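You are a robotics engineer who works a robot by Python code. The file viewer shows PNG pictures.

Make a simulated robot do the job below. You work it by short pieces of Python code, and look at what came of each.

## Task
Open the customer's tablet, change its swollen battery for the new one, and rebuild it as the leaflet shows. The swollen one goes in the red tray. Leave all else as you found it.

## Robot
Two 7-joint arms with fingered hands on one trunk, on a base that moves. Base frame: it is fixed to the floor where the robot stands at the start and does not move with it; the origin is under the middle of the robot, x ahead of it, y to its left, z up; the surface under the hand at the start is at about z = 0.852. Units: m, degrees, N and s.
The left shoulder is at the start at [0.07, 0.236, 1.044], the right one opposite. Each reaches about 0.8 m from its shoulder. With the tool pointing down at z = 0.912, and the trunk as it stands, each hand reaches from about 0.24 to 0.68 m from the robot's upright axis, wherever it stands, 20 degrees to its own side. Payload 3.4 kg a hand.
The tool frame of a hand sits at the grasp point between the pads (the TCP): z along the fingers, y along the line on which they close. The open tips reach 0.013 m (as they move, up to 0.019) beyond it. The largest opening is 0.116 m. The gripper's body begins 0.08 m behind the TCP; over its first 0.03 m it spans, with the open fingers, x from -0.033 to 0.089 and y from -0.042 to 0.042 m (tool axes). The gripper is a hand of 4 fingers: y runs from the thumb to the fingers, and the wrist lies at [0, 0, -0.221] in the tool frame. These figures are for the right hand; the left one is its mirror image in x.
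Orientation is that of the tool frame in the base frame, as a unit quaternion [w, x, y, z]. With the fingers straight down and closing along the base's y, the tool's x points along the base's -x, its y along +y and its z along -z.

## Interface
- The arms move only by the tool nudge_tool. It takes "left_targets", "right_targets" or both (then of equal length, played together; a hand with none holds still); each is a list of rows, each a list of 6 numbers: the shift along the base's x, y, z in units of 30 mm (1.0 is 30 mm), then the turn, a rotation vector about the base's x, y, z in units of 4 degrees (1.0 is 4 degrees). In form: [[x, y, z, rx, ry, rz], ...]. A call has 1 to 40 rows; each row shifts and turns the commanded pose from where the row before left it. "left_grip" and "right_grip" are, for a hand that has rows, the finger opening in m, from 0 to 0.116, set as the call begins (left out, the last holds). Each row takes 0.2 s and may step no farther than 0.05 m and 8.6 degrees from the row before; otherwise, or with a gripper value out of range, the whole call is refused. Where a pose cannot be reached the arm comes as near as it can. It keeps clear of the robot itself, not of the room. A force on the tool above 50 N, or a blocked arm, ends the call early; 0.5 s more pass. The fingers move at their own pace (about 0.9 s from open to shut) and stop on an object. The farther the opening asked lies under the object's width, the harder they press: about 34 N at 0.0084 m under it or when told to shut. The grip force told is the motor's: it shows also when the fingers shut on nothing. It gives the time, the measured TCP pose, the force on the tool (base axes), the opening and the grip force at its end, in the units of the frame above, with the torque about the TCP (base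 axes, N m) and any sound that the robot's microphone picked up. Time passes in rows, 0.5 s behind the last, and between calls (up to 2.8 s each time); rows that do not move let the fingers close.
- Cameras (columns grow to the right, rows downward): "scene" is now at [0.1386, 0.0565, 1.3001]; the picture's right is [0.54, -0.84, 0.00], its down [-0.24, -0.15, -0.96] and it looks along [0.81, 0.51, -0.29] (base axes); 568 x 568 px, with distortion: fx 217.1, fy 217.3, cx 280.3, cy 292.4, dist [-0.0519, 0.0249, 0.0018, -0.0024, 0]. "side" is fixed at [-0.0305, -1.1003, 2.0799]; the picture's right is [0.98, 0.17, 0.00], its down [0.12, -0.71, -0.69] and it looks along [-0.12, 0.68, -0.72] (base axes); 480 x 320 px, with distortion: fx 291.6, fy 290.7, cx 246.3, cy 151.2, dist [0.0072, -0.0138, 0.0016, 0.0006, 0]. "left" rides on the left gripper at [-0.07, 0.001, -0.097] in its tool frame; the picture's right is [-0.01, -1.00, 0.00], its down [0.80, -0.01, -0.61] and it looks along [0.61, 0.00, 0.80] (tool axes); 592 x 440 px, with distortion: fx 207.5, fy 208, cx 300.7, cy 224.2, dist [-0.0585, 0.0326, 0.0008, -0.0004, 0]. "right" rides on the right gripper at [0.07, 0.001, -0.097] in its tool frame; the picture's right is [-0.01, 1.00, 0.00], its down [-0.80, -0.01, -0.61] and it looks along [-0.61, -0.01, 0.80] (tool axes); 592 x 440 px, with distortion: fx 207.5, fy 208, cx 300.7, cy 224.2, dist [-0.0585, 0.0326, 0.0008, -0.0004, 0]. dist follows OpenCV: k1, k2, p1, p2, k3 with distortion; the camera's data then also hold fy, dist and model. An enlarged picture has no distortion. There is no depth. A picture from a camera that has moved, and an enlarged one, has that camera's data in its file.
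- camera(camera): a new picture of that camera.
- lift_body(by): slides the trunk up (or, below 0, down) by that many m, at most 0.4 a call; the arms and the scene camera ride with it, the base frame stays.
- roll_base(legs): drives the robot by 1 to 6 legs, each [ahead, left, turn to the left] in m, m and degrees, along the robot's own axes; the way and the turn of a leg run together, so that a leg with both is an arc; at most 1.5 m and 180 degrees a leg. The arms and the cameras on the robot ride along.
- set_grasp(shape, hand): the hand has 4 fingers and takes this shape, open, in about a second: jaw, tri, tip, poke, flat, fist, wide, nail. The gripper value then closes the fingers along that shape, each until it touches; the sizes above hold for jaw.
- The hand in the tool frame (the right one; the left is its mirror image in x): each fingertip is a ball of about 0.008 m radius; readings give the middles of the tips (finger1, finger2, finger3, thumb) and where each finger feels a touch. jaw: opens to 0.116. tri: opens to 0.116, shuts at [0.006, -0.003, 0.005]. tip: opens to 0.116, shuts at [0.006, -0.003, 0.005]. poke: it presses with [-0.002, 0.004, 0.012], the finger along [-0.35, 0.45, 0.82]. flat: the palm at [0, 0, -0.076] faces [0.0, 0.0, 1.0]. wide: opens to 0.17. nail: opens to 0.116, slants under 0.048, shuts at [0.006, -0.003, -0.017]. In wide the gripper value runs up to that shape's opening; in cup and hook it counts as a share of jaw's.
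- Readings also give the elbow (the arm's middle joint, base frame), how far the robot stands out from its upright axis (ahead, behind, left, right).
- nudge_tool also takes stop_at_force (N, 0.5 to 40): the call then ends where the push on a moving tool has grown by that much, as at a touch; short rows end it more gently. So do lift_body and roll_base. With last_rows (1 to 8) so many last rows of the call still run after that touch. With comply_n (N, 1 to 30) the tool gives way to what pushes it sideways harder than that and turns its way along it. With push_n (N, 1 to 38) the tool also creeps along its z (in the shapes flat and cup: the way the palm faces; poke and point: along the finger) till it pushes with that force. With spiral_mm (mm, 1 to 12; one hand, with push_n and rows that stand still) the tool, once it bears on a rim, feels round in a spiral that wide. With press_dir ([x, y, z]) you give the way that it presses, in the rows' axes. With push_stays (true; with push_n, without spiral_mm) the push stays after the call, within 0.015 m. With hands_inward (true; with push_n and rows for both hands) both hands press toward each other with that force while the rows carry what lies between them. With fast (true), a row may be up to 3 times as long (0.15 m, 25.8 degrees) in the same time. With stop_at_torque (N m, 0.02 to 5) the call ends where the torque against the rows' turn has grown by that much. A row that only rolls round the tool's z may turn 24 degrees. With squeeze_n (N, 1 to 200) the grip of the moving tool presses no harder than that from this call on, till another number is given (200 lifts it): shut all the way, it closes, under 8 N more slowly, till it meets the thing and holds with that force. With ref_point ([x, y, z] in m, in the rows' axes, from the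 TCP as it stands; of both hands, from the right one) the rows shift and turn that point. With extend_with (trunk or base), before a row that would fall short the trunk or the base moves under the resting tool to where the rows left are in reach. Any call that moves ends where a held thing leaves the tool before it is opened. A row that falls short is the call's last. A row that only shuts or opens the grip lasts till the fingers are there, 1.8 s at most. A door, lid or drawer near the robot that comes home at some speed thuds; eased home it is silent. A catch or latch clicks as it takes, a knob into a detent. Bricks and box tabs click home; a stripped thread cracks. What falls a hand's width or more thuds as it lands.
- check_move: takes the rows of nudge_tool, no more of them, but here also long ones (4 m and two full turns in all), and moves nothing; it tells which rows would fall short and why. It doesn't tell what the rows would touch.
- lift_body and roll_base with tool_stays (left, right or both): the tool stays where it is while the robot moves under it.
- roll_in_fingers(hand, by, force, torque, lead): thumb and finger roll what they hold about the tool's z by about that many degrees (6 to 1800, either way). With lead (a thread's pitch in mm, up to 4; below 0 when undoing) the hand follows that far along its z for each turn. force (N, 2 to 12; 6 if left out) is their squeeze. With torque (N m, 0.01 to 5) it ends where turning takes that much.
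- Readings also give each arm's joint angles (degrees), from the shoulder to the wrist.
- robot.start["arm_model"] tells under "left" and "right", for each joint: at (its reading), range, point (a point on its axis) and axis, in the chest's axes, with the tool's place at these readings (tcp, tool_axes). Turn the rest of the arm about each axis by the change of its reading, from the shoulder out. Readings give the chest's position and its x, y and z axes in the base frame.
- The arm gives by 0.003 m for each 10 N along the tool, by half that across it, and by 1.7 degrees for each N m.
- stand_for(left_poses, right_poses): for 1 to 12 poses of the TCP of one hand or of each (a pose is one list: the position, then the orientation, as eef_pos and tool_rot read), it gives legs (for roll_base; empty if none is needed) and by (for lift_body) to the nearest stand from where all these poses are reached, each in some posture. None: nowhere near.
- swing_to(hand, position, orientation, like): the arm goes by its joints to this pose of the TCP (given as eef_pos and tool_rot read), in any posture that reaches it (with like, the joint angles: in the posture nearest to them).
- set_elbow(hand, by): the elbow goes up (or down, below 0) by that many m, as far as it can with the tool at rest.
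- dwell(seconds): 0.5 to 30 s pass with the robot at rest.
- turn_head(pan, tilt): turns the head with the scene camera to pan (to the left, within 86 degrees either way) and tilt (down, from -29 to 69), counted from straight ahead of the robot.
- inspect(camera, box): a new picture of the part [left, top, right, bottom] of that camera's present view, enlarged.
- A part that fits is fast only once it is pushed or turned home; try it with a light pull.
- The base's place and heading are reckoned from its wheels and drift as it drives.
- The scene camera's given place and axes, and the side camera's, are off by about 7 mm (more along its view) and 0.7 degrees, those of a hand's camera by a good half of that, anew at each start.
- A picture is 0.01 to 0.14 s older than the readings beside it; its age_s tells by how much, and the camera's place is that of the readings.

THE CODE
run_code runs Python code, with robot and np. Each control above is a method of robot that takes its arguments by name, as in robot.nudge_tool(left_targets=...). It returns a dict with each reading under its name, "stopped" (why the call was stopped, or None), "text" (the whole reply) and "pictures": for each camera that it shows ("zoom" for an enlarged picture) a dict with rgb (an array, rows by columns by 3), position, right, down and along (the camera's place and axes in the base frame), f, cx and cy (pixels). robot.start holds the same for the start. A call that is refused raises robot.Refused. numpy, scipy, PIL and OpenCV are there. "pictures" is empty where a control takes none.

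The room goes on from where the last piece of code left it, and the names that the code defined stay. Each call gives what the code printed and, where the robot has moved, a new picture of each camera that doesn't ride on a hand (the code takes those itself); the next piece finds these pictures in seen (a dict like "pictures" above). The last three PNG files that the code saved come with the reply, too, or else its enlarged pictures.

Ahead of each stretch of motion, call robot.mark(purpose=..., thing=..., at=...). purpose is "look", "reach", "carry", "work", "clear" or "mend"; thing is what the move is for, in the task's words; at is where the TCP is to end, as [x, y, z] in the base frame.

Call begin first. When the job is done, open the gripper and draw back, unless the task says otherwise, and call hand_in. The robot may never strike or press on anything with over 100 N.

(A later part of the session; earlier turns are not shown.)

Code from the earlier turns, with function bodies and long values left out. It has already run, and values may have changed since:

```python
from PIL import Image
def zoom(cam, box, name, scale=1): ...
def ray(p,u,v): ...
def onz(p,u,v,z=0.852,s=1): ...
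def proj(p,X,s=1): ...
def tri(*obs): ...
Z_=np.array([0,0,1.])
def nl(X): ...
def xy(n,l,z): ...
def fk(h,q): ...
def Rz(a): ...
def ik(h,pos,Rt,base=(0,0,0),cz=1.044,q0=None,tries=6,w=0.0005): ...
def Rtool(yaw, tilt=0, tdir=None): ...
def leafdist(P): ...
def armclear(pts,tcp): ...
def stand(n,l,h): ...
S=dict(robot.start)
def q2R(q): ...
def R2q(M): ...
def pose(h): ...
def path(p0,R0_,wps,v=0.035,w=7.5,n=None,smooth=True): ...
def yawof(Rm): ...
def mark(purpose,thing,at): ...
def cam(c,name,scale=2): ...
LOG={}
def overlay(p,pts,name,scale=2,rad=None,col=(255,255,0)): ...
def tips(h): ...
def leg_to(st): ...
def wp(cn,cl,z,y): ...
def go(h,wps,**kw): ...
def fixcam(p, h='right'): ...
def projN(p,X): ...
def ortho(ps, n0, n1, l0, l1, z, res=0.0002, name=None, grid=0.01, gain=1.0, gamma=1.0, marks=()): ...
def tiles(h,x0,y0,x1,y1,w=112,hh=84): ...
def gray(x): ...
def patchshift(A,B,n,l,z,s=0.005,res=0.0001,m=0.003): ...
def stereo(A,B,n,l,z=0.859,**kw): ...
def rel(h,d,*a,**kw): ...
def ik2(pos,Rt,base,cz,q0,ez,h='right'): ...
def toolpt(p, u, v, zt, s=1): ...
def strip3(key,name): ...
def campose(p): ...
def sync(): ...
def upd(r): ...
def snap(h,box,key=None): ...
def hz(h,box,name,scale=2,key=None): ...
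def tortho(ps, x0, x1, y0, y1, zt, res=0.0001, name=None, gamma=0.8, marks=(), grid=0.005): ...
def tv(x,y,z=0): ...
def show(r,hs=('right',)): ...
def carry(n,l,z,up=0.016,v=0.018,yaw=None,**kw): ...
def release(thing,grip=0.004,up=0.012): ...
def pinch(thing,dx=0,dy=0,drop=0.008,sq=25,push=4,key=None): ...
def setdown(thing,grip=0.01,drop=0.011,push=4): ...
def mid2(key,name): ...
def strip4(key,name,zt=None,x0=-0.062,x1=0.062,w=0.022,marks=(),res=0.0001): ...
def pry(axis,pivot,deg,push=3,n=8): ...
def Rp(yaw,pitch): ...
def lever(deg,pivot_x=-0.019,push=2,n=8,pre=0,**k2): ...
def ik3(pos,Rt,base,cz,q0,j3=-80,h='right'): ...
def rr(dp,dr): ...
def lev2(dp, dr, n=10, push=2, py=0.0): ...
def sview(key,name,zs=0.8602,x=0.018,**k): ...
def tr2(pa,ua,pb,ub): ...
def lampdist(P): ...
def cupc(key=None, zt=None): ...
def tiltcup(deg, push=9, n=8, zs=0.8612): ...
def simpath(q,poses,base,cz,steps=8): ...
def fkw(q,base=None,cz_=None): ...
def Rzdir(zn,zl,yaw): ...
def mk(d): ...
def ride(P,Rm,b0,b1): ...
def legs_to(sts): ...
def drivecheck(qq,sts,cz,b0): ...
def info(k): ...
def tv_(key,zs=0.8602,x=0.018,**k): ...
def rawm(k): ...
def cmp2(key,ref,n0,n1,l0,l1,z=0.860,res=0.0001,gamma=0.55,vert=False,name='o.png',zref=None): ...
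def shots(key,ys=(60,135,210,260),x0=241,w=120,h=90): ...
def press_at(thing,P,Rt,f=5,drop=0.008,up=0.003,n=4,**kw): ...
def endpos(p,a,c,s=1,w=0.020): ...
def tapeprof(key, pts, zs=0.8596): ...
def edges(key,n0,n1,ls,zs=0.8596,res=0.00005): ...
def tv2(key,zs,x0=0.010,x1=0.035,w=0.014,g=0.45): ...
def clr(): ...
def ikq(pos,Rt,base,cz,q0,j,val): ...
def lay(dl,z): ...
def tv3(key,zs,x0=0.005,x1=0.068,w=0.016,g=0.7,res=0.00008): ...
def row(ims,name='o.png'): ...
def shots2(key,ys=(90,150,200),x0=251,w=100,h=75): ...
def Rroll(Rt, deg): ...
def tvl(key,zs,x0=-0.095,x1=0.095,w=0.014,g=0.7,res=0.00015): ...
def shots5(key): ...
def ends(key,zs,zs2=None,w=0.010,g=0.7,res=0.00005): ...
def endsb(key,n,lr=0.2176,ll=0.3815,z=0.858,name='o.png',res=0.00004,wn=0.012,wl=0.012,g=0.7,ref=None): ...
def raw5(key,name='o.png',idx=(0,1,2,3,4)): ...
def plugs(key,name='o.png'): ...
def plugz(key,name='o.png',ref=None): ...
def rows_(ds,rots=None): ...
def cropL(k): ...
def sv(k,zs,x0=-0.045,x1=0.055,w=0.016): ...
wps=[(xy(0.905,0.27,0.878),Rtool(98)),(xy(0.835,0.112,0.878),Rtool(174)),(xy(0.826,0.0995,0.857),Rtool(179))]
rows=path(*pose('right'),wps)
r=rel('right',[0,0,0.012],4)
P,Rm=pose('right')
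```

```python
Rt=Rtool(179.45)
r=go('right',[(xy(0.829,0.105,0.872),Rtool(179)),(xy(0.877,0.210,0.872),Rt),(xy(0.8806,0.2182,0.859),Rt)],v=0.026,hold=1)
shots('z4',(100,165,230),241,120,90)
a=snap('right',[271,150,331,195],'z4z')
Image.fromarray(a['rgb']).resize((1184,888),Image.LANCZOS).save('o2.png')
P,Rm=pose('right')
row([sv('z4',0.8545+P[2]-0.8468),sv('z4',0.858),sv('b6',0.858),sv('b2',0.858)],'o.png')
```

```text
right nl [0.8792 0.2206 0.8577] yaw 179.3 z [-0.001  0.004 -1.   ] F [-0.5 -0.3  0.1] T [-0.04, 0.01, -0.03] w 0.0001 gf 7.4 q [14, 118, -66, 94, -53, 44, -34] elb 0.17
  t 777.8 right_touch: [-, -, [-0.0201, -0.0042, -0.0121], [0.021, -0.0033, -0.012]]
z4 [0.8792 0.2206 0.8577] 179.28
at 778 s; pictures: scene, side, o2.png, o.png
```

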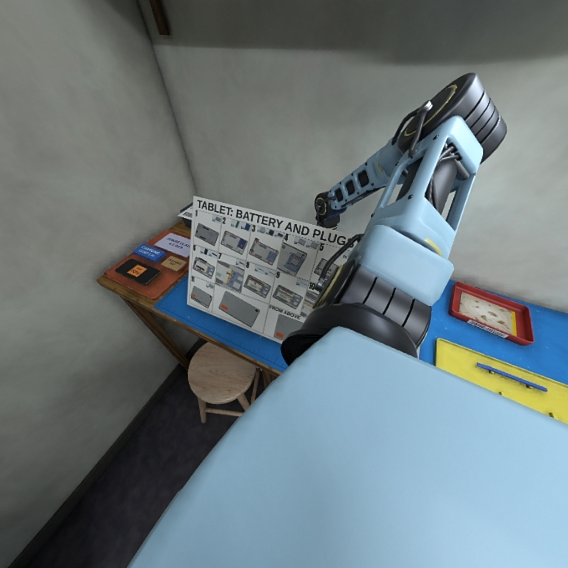

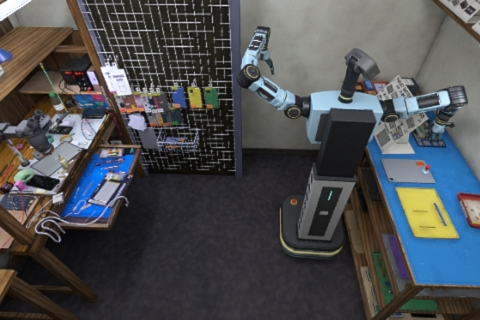

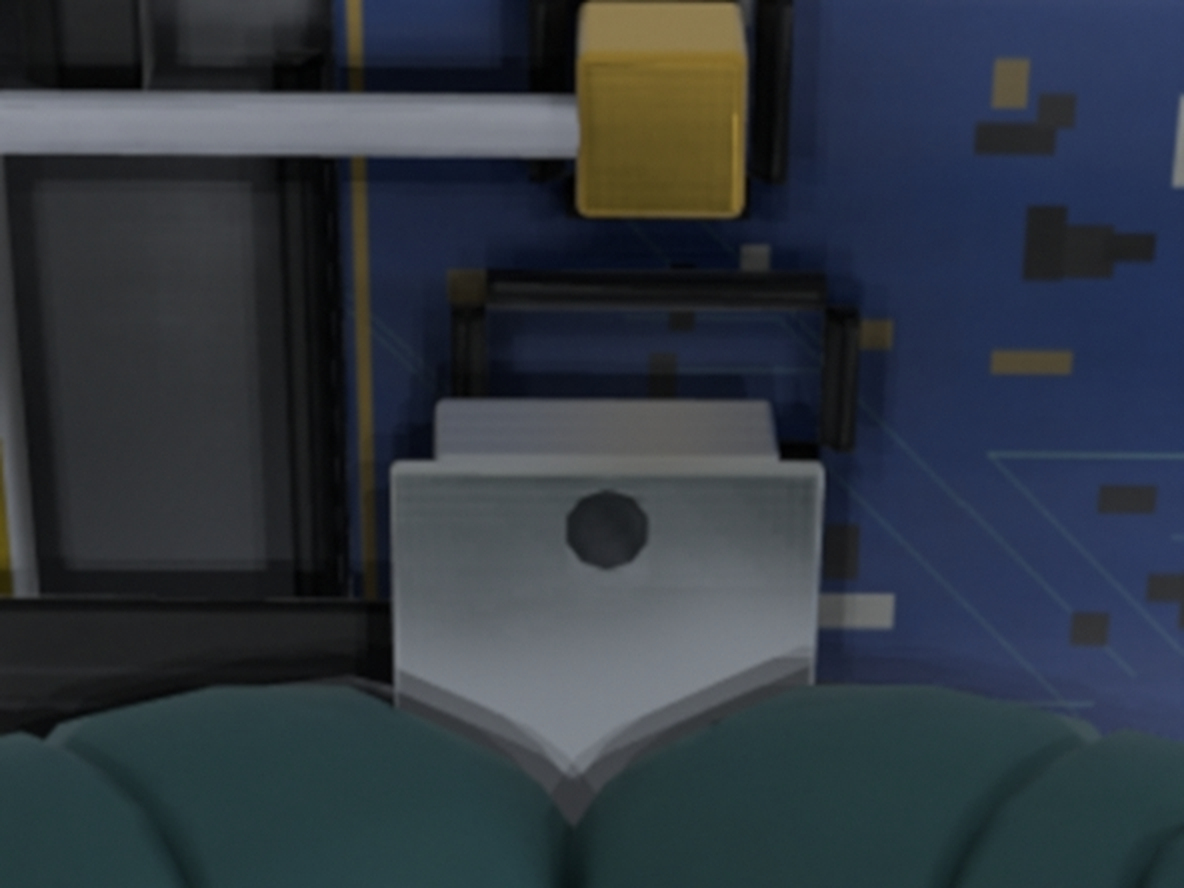

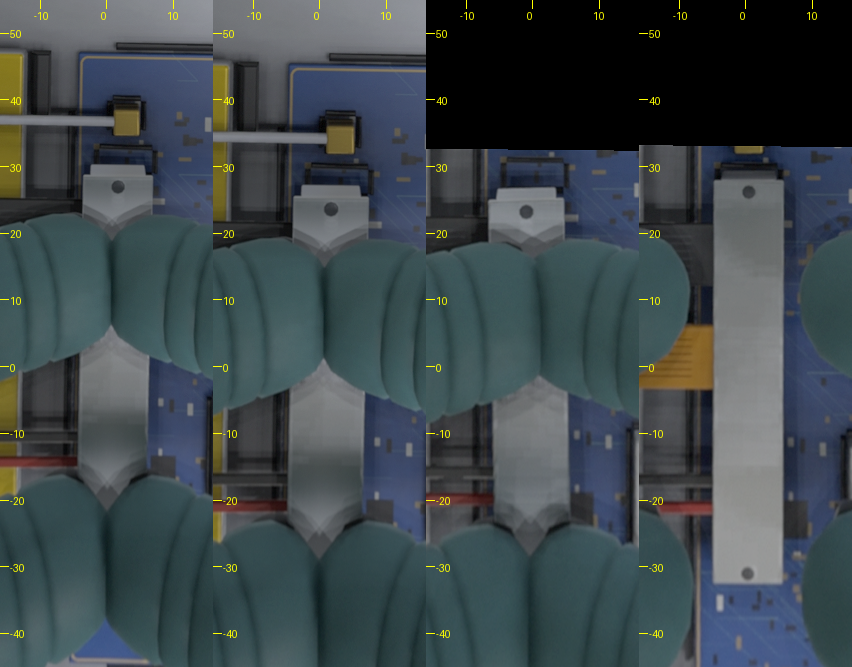

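```python
def sv2(k,zs,x0=-0.03,x1=0.04,y0=-0.009,y1=0.018,res=0.00006,g=0.6):
    p=LOG[k];p=p if isinstance(p,list) else [p];P,Rm=p[0]['pose'];return tortho(p,x0,x1,y0,y1,(zs-P[2])/Rm[2,2],res,None,gamma=g,grid=0.002)
shots('z5',(140,175,210),271,70,52)
row([sv2('z5',0.857),sv2('z5',0.8577+0.0115),sv2('b2',0.857)],'o.png')
```

```text
z5 [0.8792 0.2206 0.8577] 179.28
at 778 s; pictures: o.png
```

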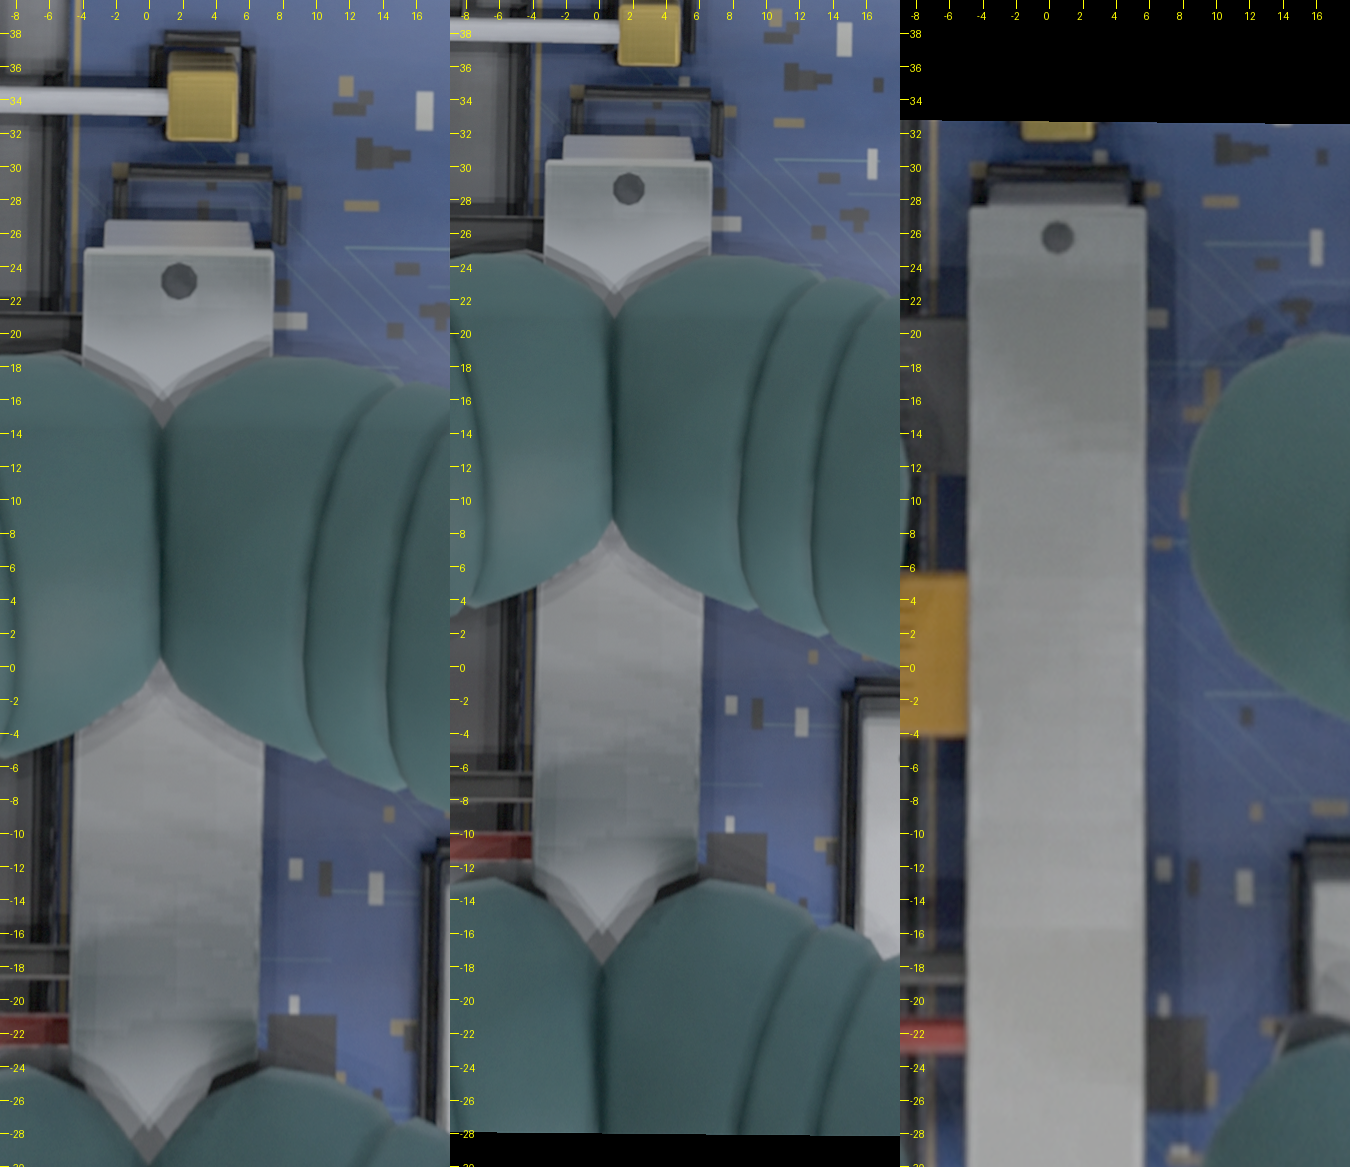

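```python
P,Rm=pose('right')
r=rel('right',tv(-0.0004,0.0013,-0.004),3,hold=1)
shots('z6',(140,175,210),271,70,52);P,Rm=pose('right')
row([sv2('z6',0.857),sv2('z6',P[2]+0.0115),sv2('b2',0.857)],'o.png')
```

```text
right nl [0.8795 0.2196 0.8544] yaw 179.3 z [-0.001  0.005 -1.   ] F [0.6 0.2 0. ] T [0.01, -0.01, 0.0] w 0.0001 gf 6.8 q [14, 118, -67, 94, -54, 43, -34] elb 0.17
  t 778.8 right_touch: [-, -, [-0.0201, -0.0036, -0.0122], [0.0204, -0.002, -0.0131]]
z6 [0.8795 0.2196 0.8544] 179.26
at 779 s; pictures: scene, side, o.png
```

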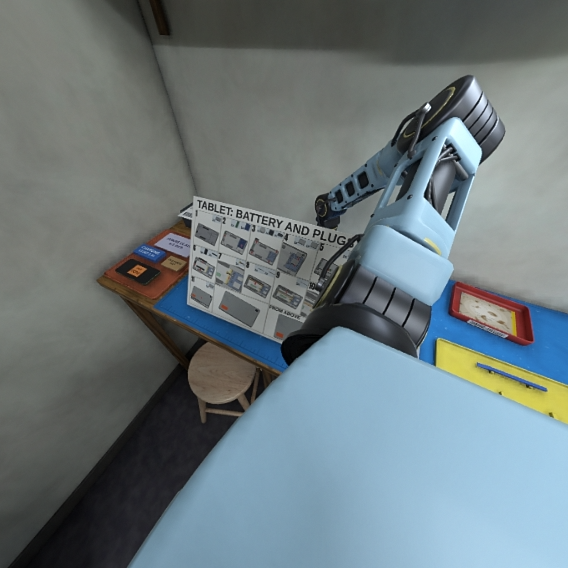

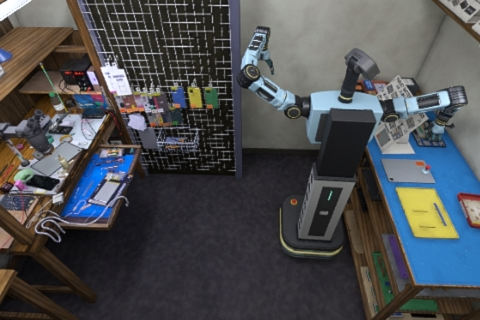

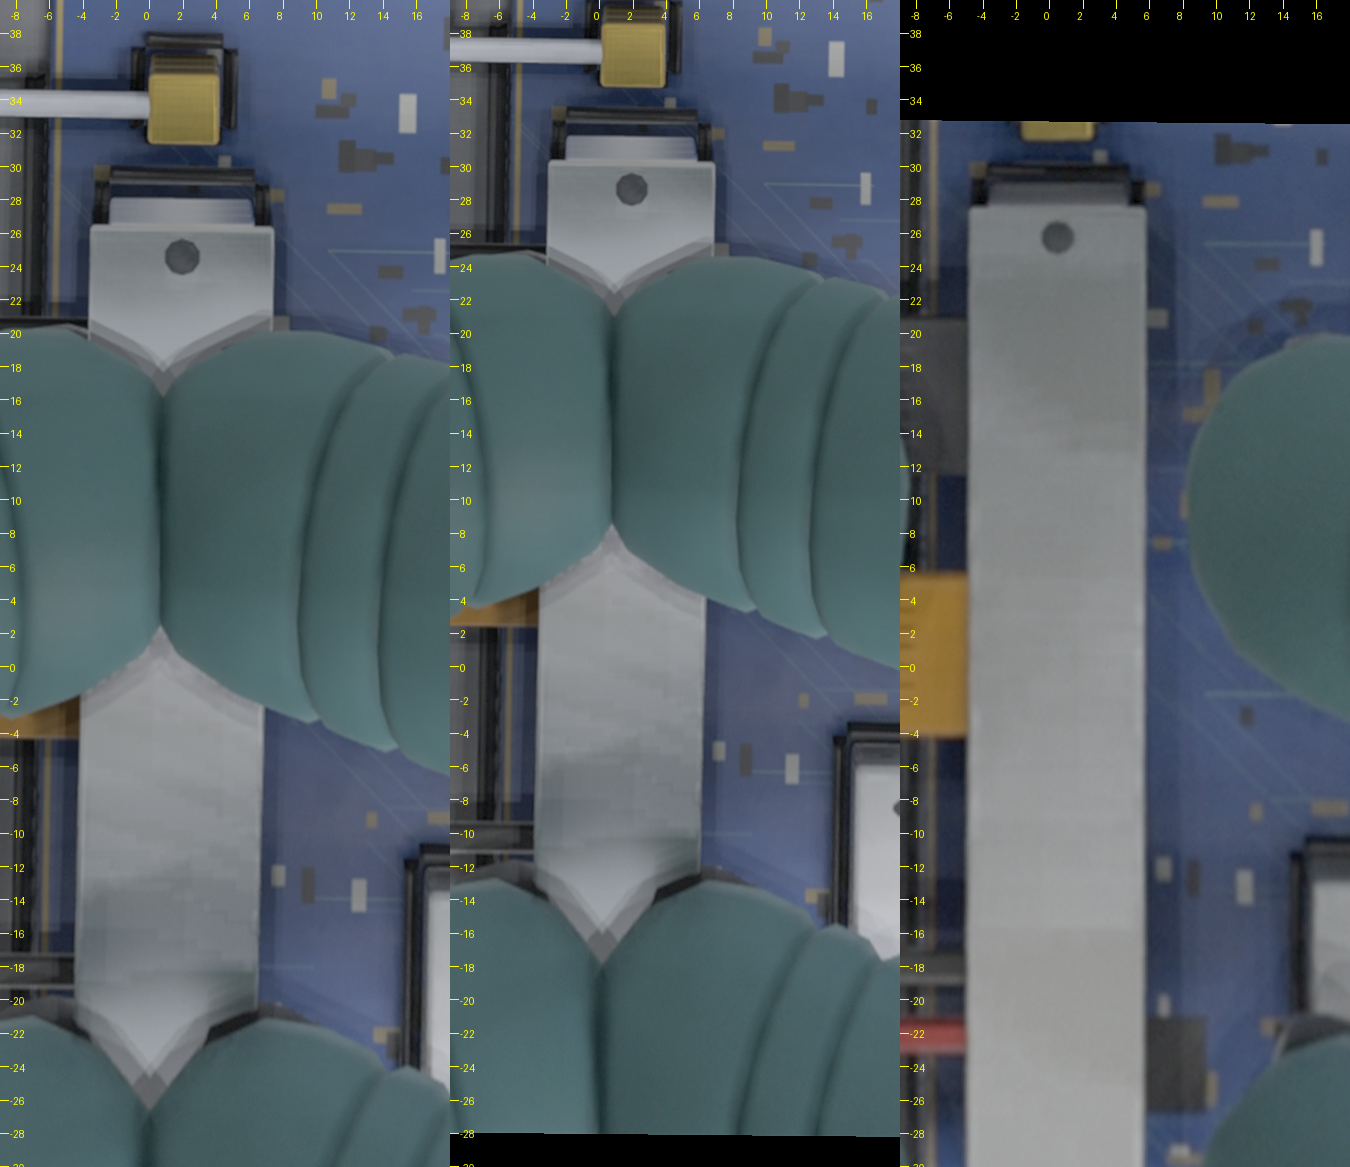

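```python
mark('work','bracket',xy(0.879,0.2195,0.8505))
r=rel('right',tv(-0.0007,0.0001,-0.0012),2)
r=rel('right',[0,0,-0.0035],4,stop_at_force=1.2)
r=upd(robot.nudge_tool(right_targets=[[0]*6]*4,push_n=3));show(r)
shots('z7',(140,175,210),271,70,52);P,Rm=pose('right')
row([sv2('z7',0.857),sv2('b5',0.857),sv2('b2',0.857)],'o.png')
```

```text
right nl [0.8806 0.2183 0.8537] yaw 179.3 z [-0.001  0.005 -1.   ] F [-0.9 -0.6 -0.1] T [0.02, -0.01, 0.02] w 0.0001 gf 7.1 q [14, 118, -67, 94, -54, 43, -34] elb 0.17
  t 779.5 right_touch: [-, -, [-0.0204, -0.0034, -0.0117], -]
right nl [0.8803 0.2188 0.8504] yaw 179.3 z [-0.001  0.004 -1.   ] F [-1.2  1.4 -1.1] T [-0.04, 0.05, -0.03] w 0.0001 gf 6.3 q [14, 117, -67, 94, -54, 43, -34] elb 0.17
  t 781.0 right_touch: [-, -, [-0.0199, -0.0033, -0.0121], [0.0201, -0.0021, -0.0133]] | heard: snap | stopped in row 4 (right hand): the force on the tool changed by as much as was asked
right nl [0.8803 0.2189 0.8504] yaw 179.3 z [ 0.     0.005 -1.   ] F [-0.6  2.1  3.5] T [-0.04, 0.02, 0.01] w 0.0001 gf 6.9 q [14, 117, -67, 94, -54, 43, -34] elb 0.17
  t 782.0 right_mean force: [0.06, 1.32, 2.4] | right_touch: [-, -, [-0.0199, -0.0031, -0.0109], [0.0205, -0.0025, -0.0135]]
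z7 [0.8803 0.2189 0.8504] 179.27
at 782 s; pictures: scene, side, o.png
```

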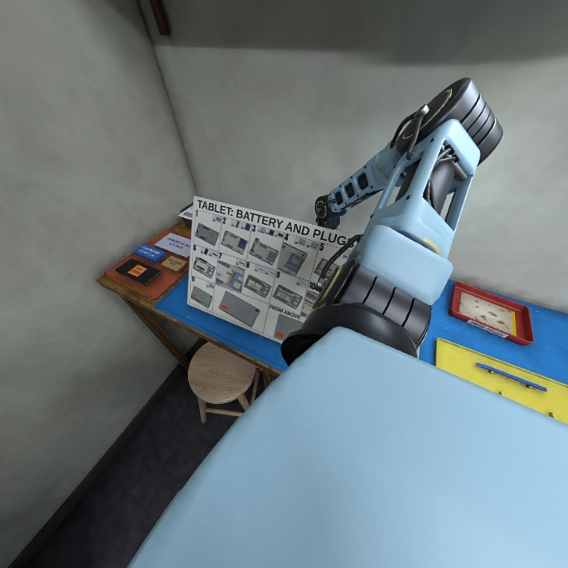

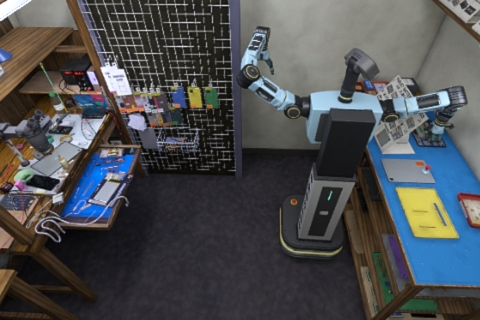

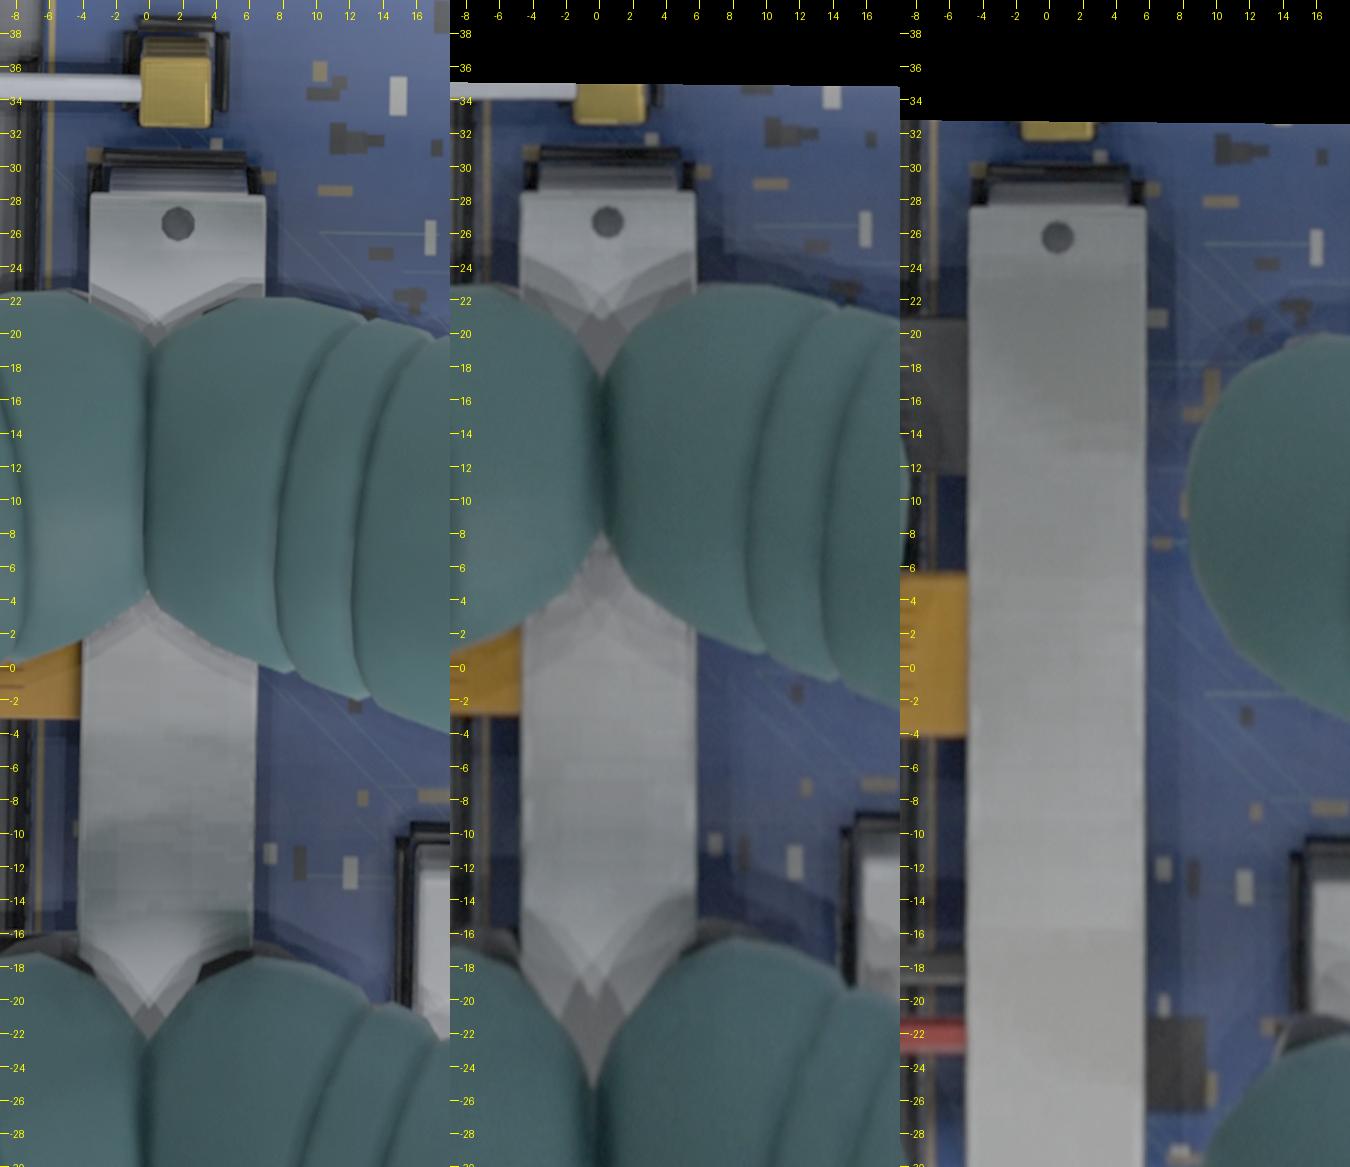

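```python
r=upd(robot.nudge_tool(right_targets=[[0]*6]*4,push_n=6));show(r)
r=rel('right',[0,0,0.0032],4,hold=4)
shots('z8',(140,175,210),271,70,52)
row([sv2('z8',0.857),sv2('z7',0.857)],'o.png')
```

```text
right nl [0.8803 0.2189 0.8502] yaw 179.3 z [ 0.001  0.004 -1.   ] F [-1.4  0.4  4.6] T [-0.01, 0.02, -0.04] w 0.0001 gf 6.9 q [14, 117, -67, 93, -54, 43, -34] elb 0.17
  t 783.0 right_mean force: [-1.18, 0.89, 4.68] | right_touch: [-, [-0.0182, 0.0039, -0.0125], [-0.0202, -0.0025, -0.0113], -]
right nl [0.879  0.2182 0.8506] yaw 179.3 z [-0.     0.004 -1.   ] F [0.3 0.2 0.6] T [0.02, 0.02, 0.0] w 0.0001 gf 6.8 q [14, 117, -67, 94, -54, 43, -34] elb 0.17
  t 784.7 right_mean force: [-0.27, 0.38, 0.9] | right_touch: [-, -, [-0.0196, -0.0033, -0.0117], -] | heard: pop
z8 [0.879  0.2182 0.8506] 179.29
at 785 s; pictures: scene, side, o.png
```

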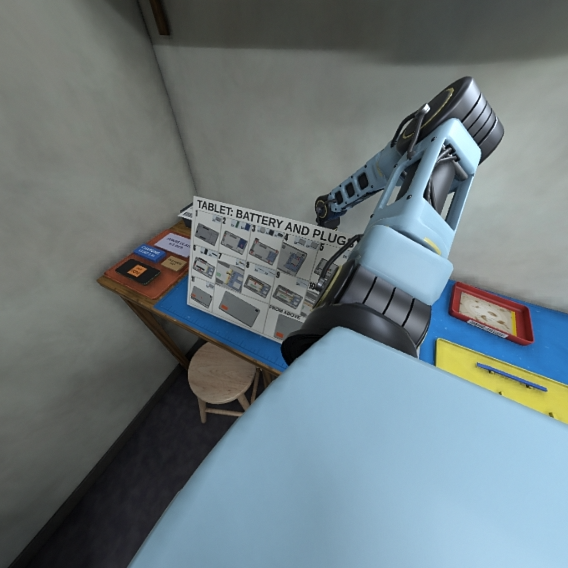

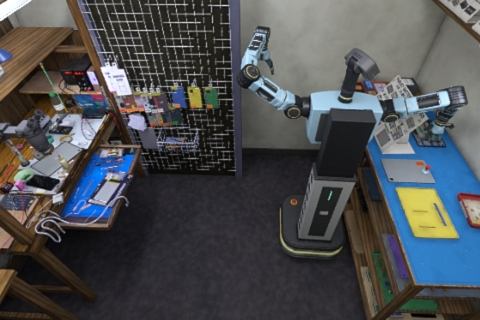

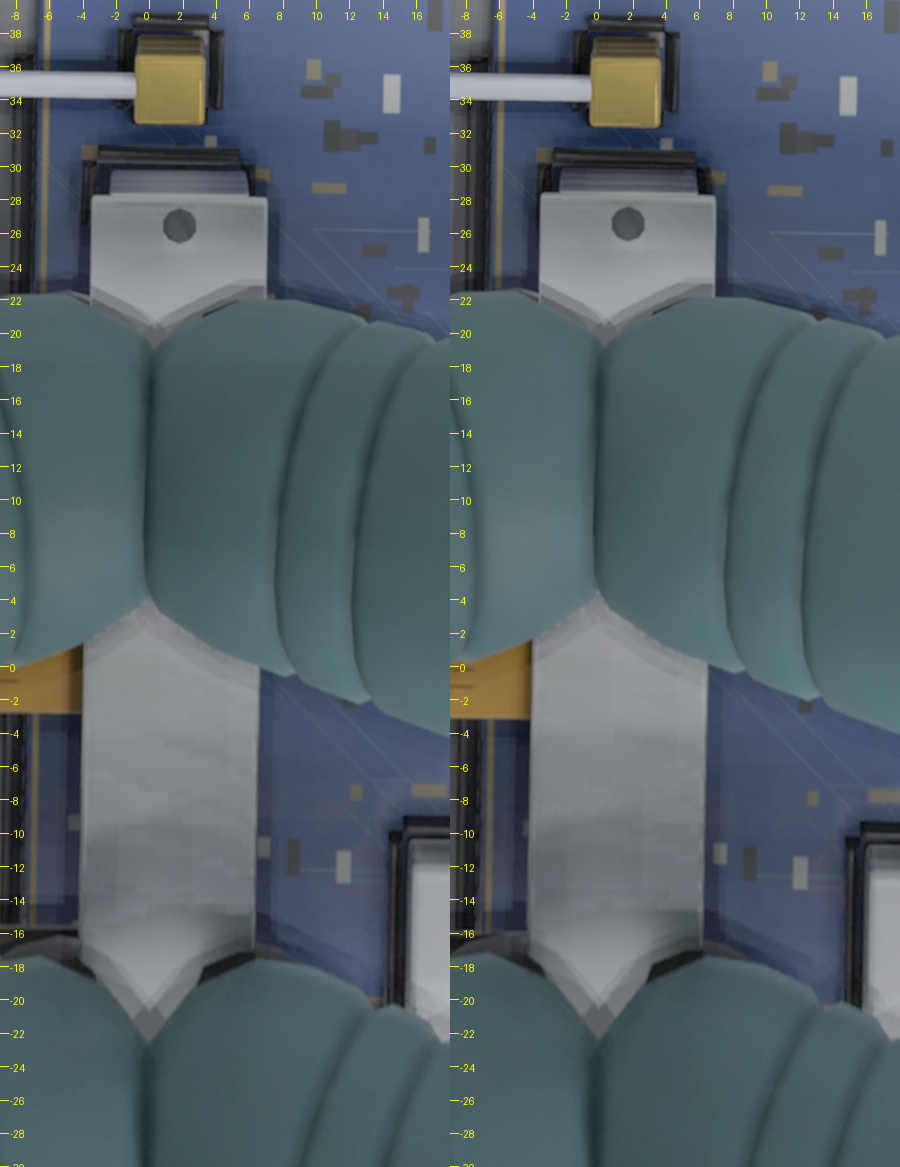

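```python
r=rel('right',tv(0,-0.0007,0),2)
r=upd(robot.nudge_tool(right_targets=[[0]*6]*5,push_n=4));show(r)
shots('z9',(140,175,210),271,70,52)
row([sv2('z9',0.857),sv2('z7',0.857),sv2('b5',0.857)],'o.png')
```

```text
right nl [0.8797 0.2187 0.8511] yaw 179.4 z [-0.001  0.004 -1.   ] F [-0.3  0.1  1. ] T [-0.02, 0.0, -0.05] w 0.0001 gf 7.2 q [14, 117, -67, 94, -54, 43, -34] elb 0.17
  t 785.2 right_touch: [-, -, [-0.0206, -0.0027, -0.0128], -]
right nl [0.8791 0.2199 0.8499] yaw 179.2 z [-0.002  0.004 -1.   ] F [ 0.3 -1.2  2.4] T [0.0, 0.04, -0.01] w 0.0001 gf 7.3 q [14, 117, -67, 94, -54, 43, -33] elb 0.17
  t 786.4 right_mean force: [0.3, -0.76, 2.35] | right_touch: [-, [-0.0168, 0.0029, -0.0133], [-0.0202, -0.0029, -0.0111], -] | heard: snap
z9 [0.8791 0.2199 0.8499] 179.2
at 786 s; pictures: scene, side, o.png
```

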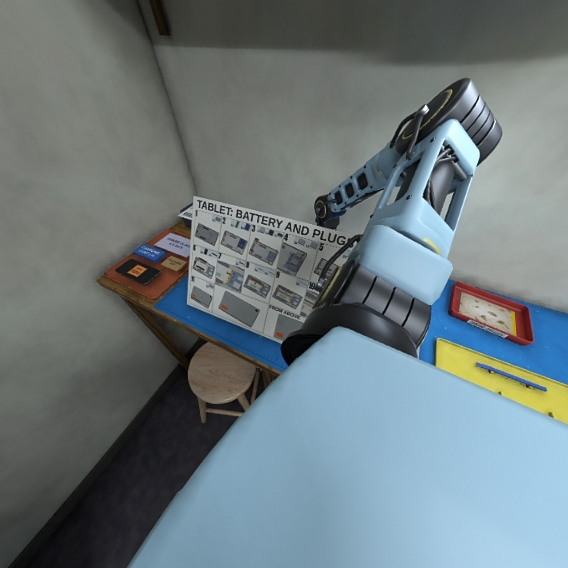

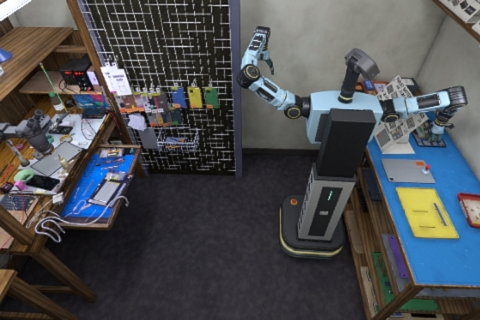

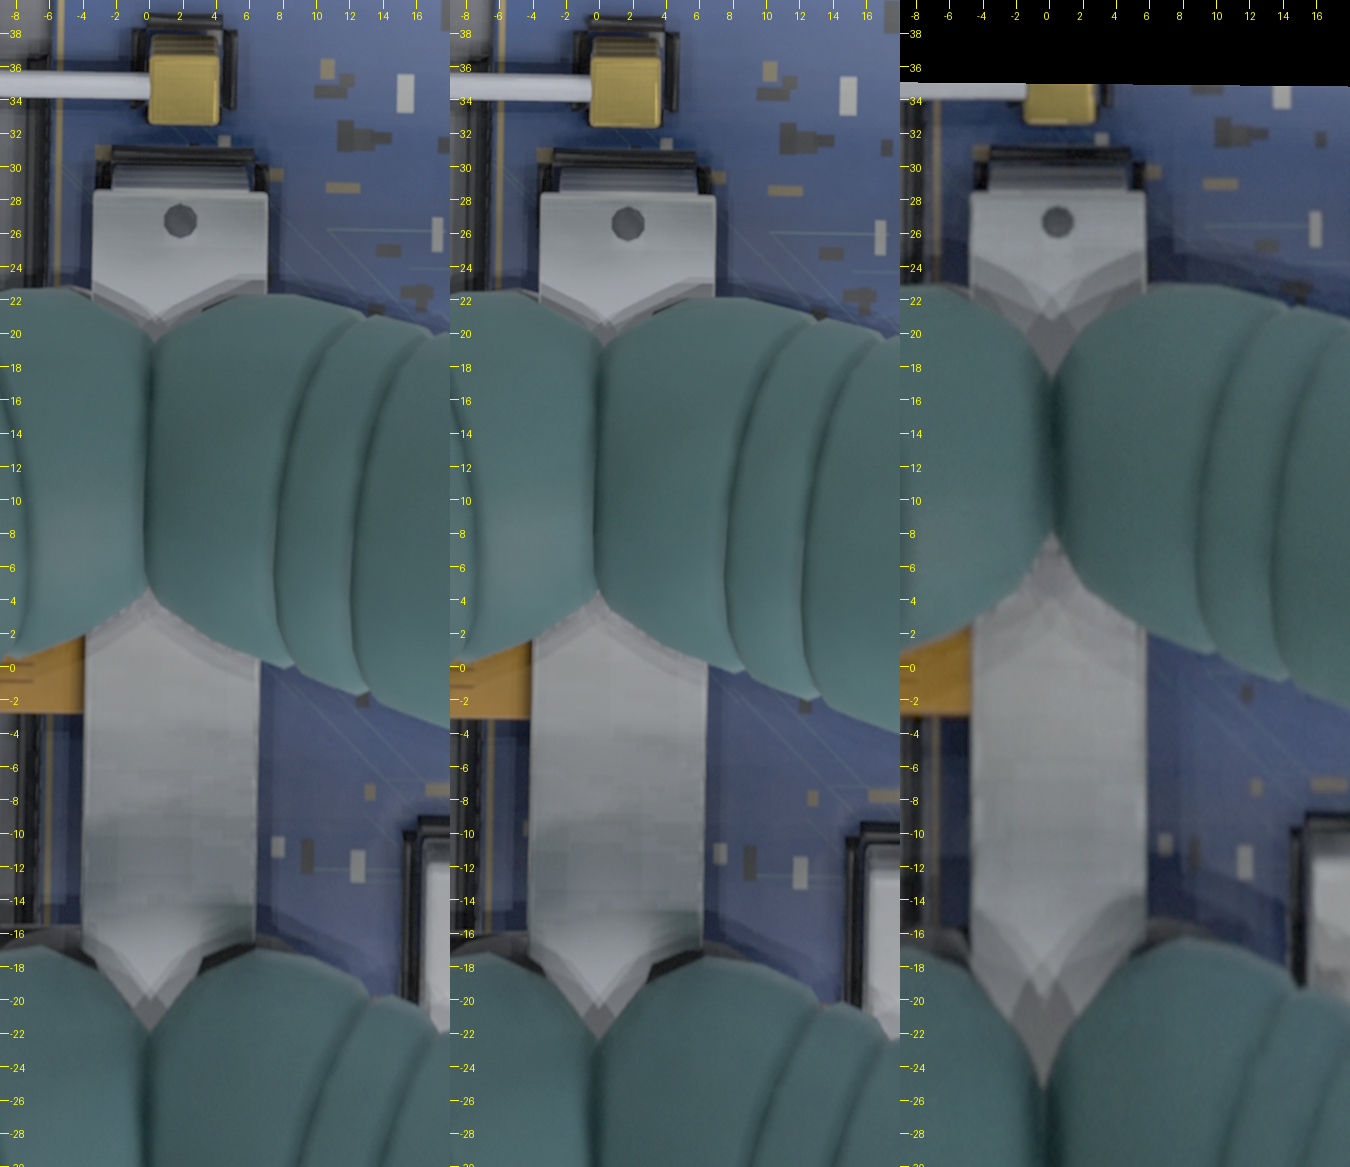

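```python
r=rel('right',tv(0,0.0002,0.0016),2,hold=3)
for i in range(3):
    F=nl(np.array(S['right_mean force']))
    if 'pop' in r['text'] or F[2]<-0.5: break
    r=rel('right',[0,0,0.0005],1,hold=3)
```

```text
right nl [0.879  0.2199 0.8499] yaw 179.2 z [-0.002  0.004 -1.   ] F [0.7 1.  1. ] T [-0.04, 0.03, 0.0] w 0.0001 gf 7.3 q [14, 117, -67, 94, -54, 43, -34] elb 0.17
  t 787.5 right_mean force: [0.85, 0.13, 2.15] | right_touch: [-, -, [-0.0196, -0.0035, -0.0111], -]
right nl [0.8802 0.2194 0.851 ] yaw 179.3 z [-0.     0.006 -1.   ] F [-1.   0.5  2. ] T [-0.01, 0.01, 0.01] w 0.0001 gf 6.7 q [14, 117, -67, 94, -54, 43, -33] elb 0.17
  t 788.4 right_mean force: [0.48, 0.01, 1.23] | right_touch: [-, -, [-0.0202, -0.0026, -0.0128], -] | heard: pop
at 788 s; pictures: scene, side
```

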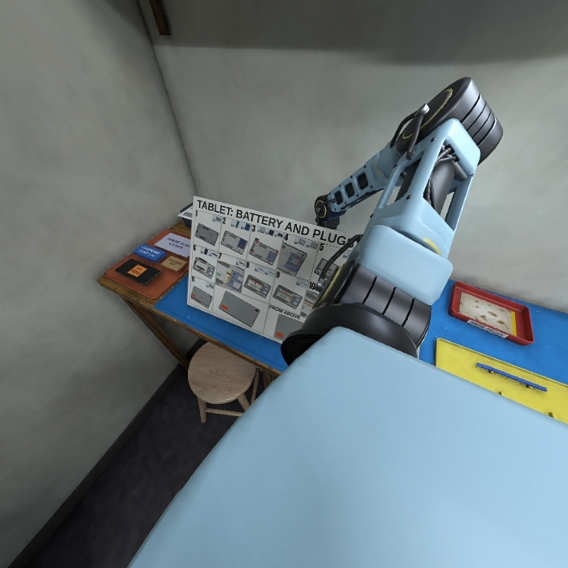

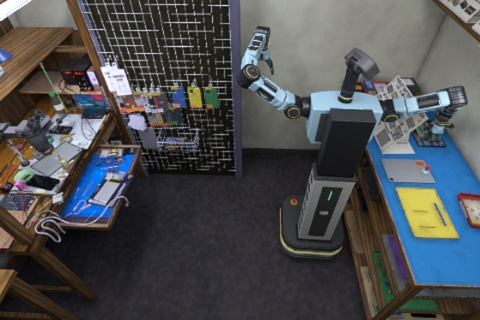

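```python
r=upd(robot.nudge_tool(right_targets=[[0]*6]*5,push_n=5));show(r)
shots('z10',(140,175,210),271,70,52)
P,Rm=pose('right')
mark('clear','bracket',P+0.008*Z_)
r=upd(robot.nudge_tool(right_targets=[[0]*6]*3,push_n=3,right_grip=0.007));show(r);print(S['right_fingertips'])
shots('z11',(140,175,210),271,70,52)
row([sv2('z10',0.857),sv2('z11',0.857),sv2('b2',0.857)],'o.png')
```

```text
right nl [0.8797 0.2186 0.851 ] yaw 179.2 z [-0.003  0.004 -1.   ] F [0.1 1.8 4.4] T [-0.04, 0.05, -0.01] w 0.0001 gf 7.0 q [14, 117, -67, 94, -54, 43, -34] elb 0.17
  t 789.6 right_mean force: [0.21, 0.68, 2.58] | right_touch: [-, [-0.0163, 0.0031, -0.014], [-0.0198, -0.0025, -0.0108], -] | heard: snap
z10 [0.8797 0.2186 0.851 ] 179.24
right nl [0.8791 0.2195 0.8509] yaw 179.3 z [ 0.001  0.005 -1.   ] F [-0.4 -0.6  5.2] T [0.04, 0.06, 0.02] w 0.0077 gf 0.1 q [14, 117, -67, 94, -54, 43, -34] elb 0.17
  t 791.5 right_mean force: [0.15, -1.37, 4.55] | right_touch: [-, -, [-0.017, -0.0096, -0.0086], [0.0166, -0.0089, -0.008]]
[[0.0182, 0.0123, -0.018], [-0.0192, 0.0105, -0.0168], [-0.0185, -0.0129, -0.0168], [0.0185, -0.0115, -0.0172]]
z11 [0.8791 0.2195 0.8509] 179.32
at 791 s; pictures: scene, side, o.png
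```

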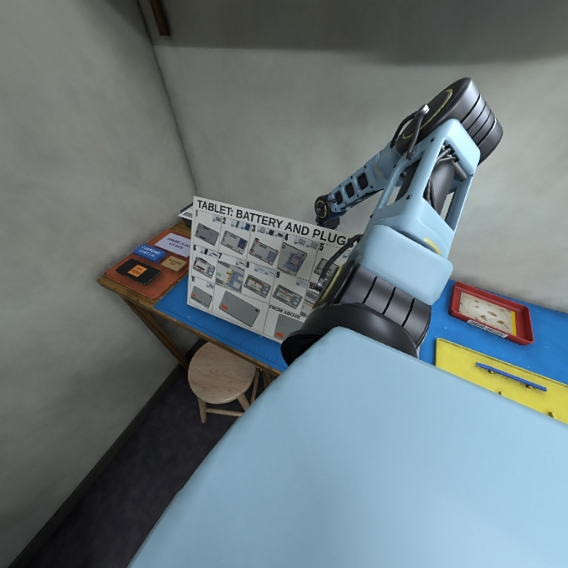

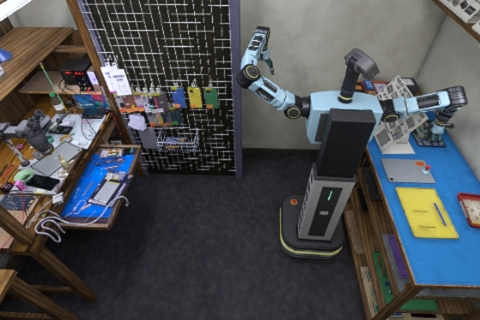

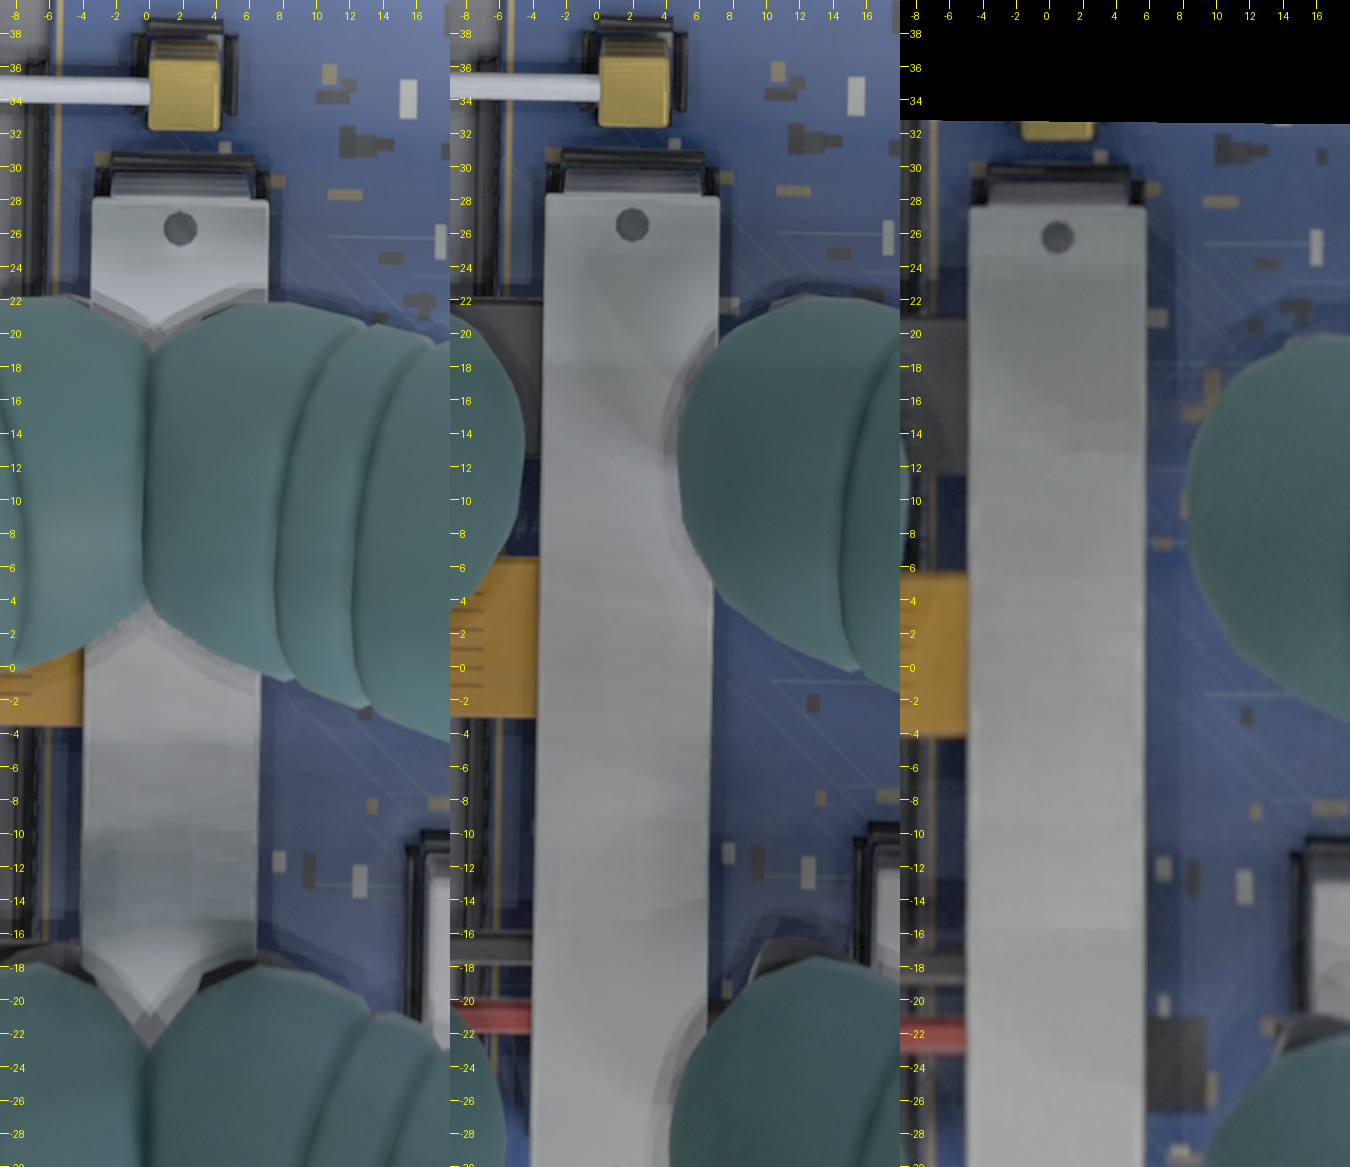

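```python
r=upd(robot.nudge_tool(right_targets=rows_([0.002*Z_,tv(0,0.001,0.002),0.003*Z_,0.004*Z_,0.004*Z_])));show(r)
shots('z12',(110,145,180,215),271,70,52)
row([sv2('z12',0.857,x0=-0.04),sv2('b2',0.857,x0=-0.04),sv2('b1',0.857,x0=-0.04)],'o.png')
```

```text
right nl [0.8796 0.218  0.8653] yaw 179.3 z [ 0.001  0.004 -1.   ] F [ 0.1  0.3 -1.1] T [0.0, 0.0, 0.02] w 0.0067 gf 0.0 q [15, 119, -67, 95, -53, 44, -34] elb 0.18
  t 793.0 
z12 [0.8796 0.218  0.8653] 179.3
at 793 s; pictures: scene, side, o.png
```

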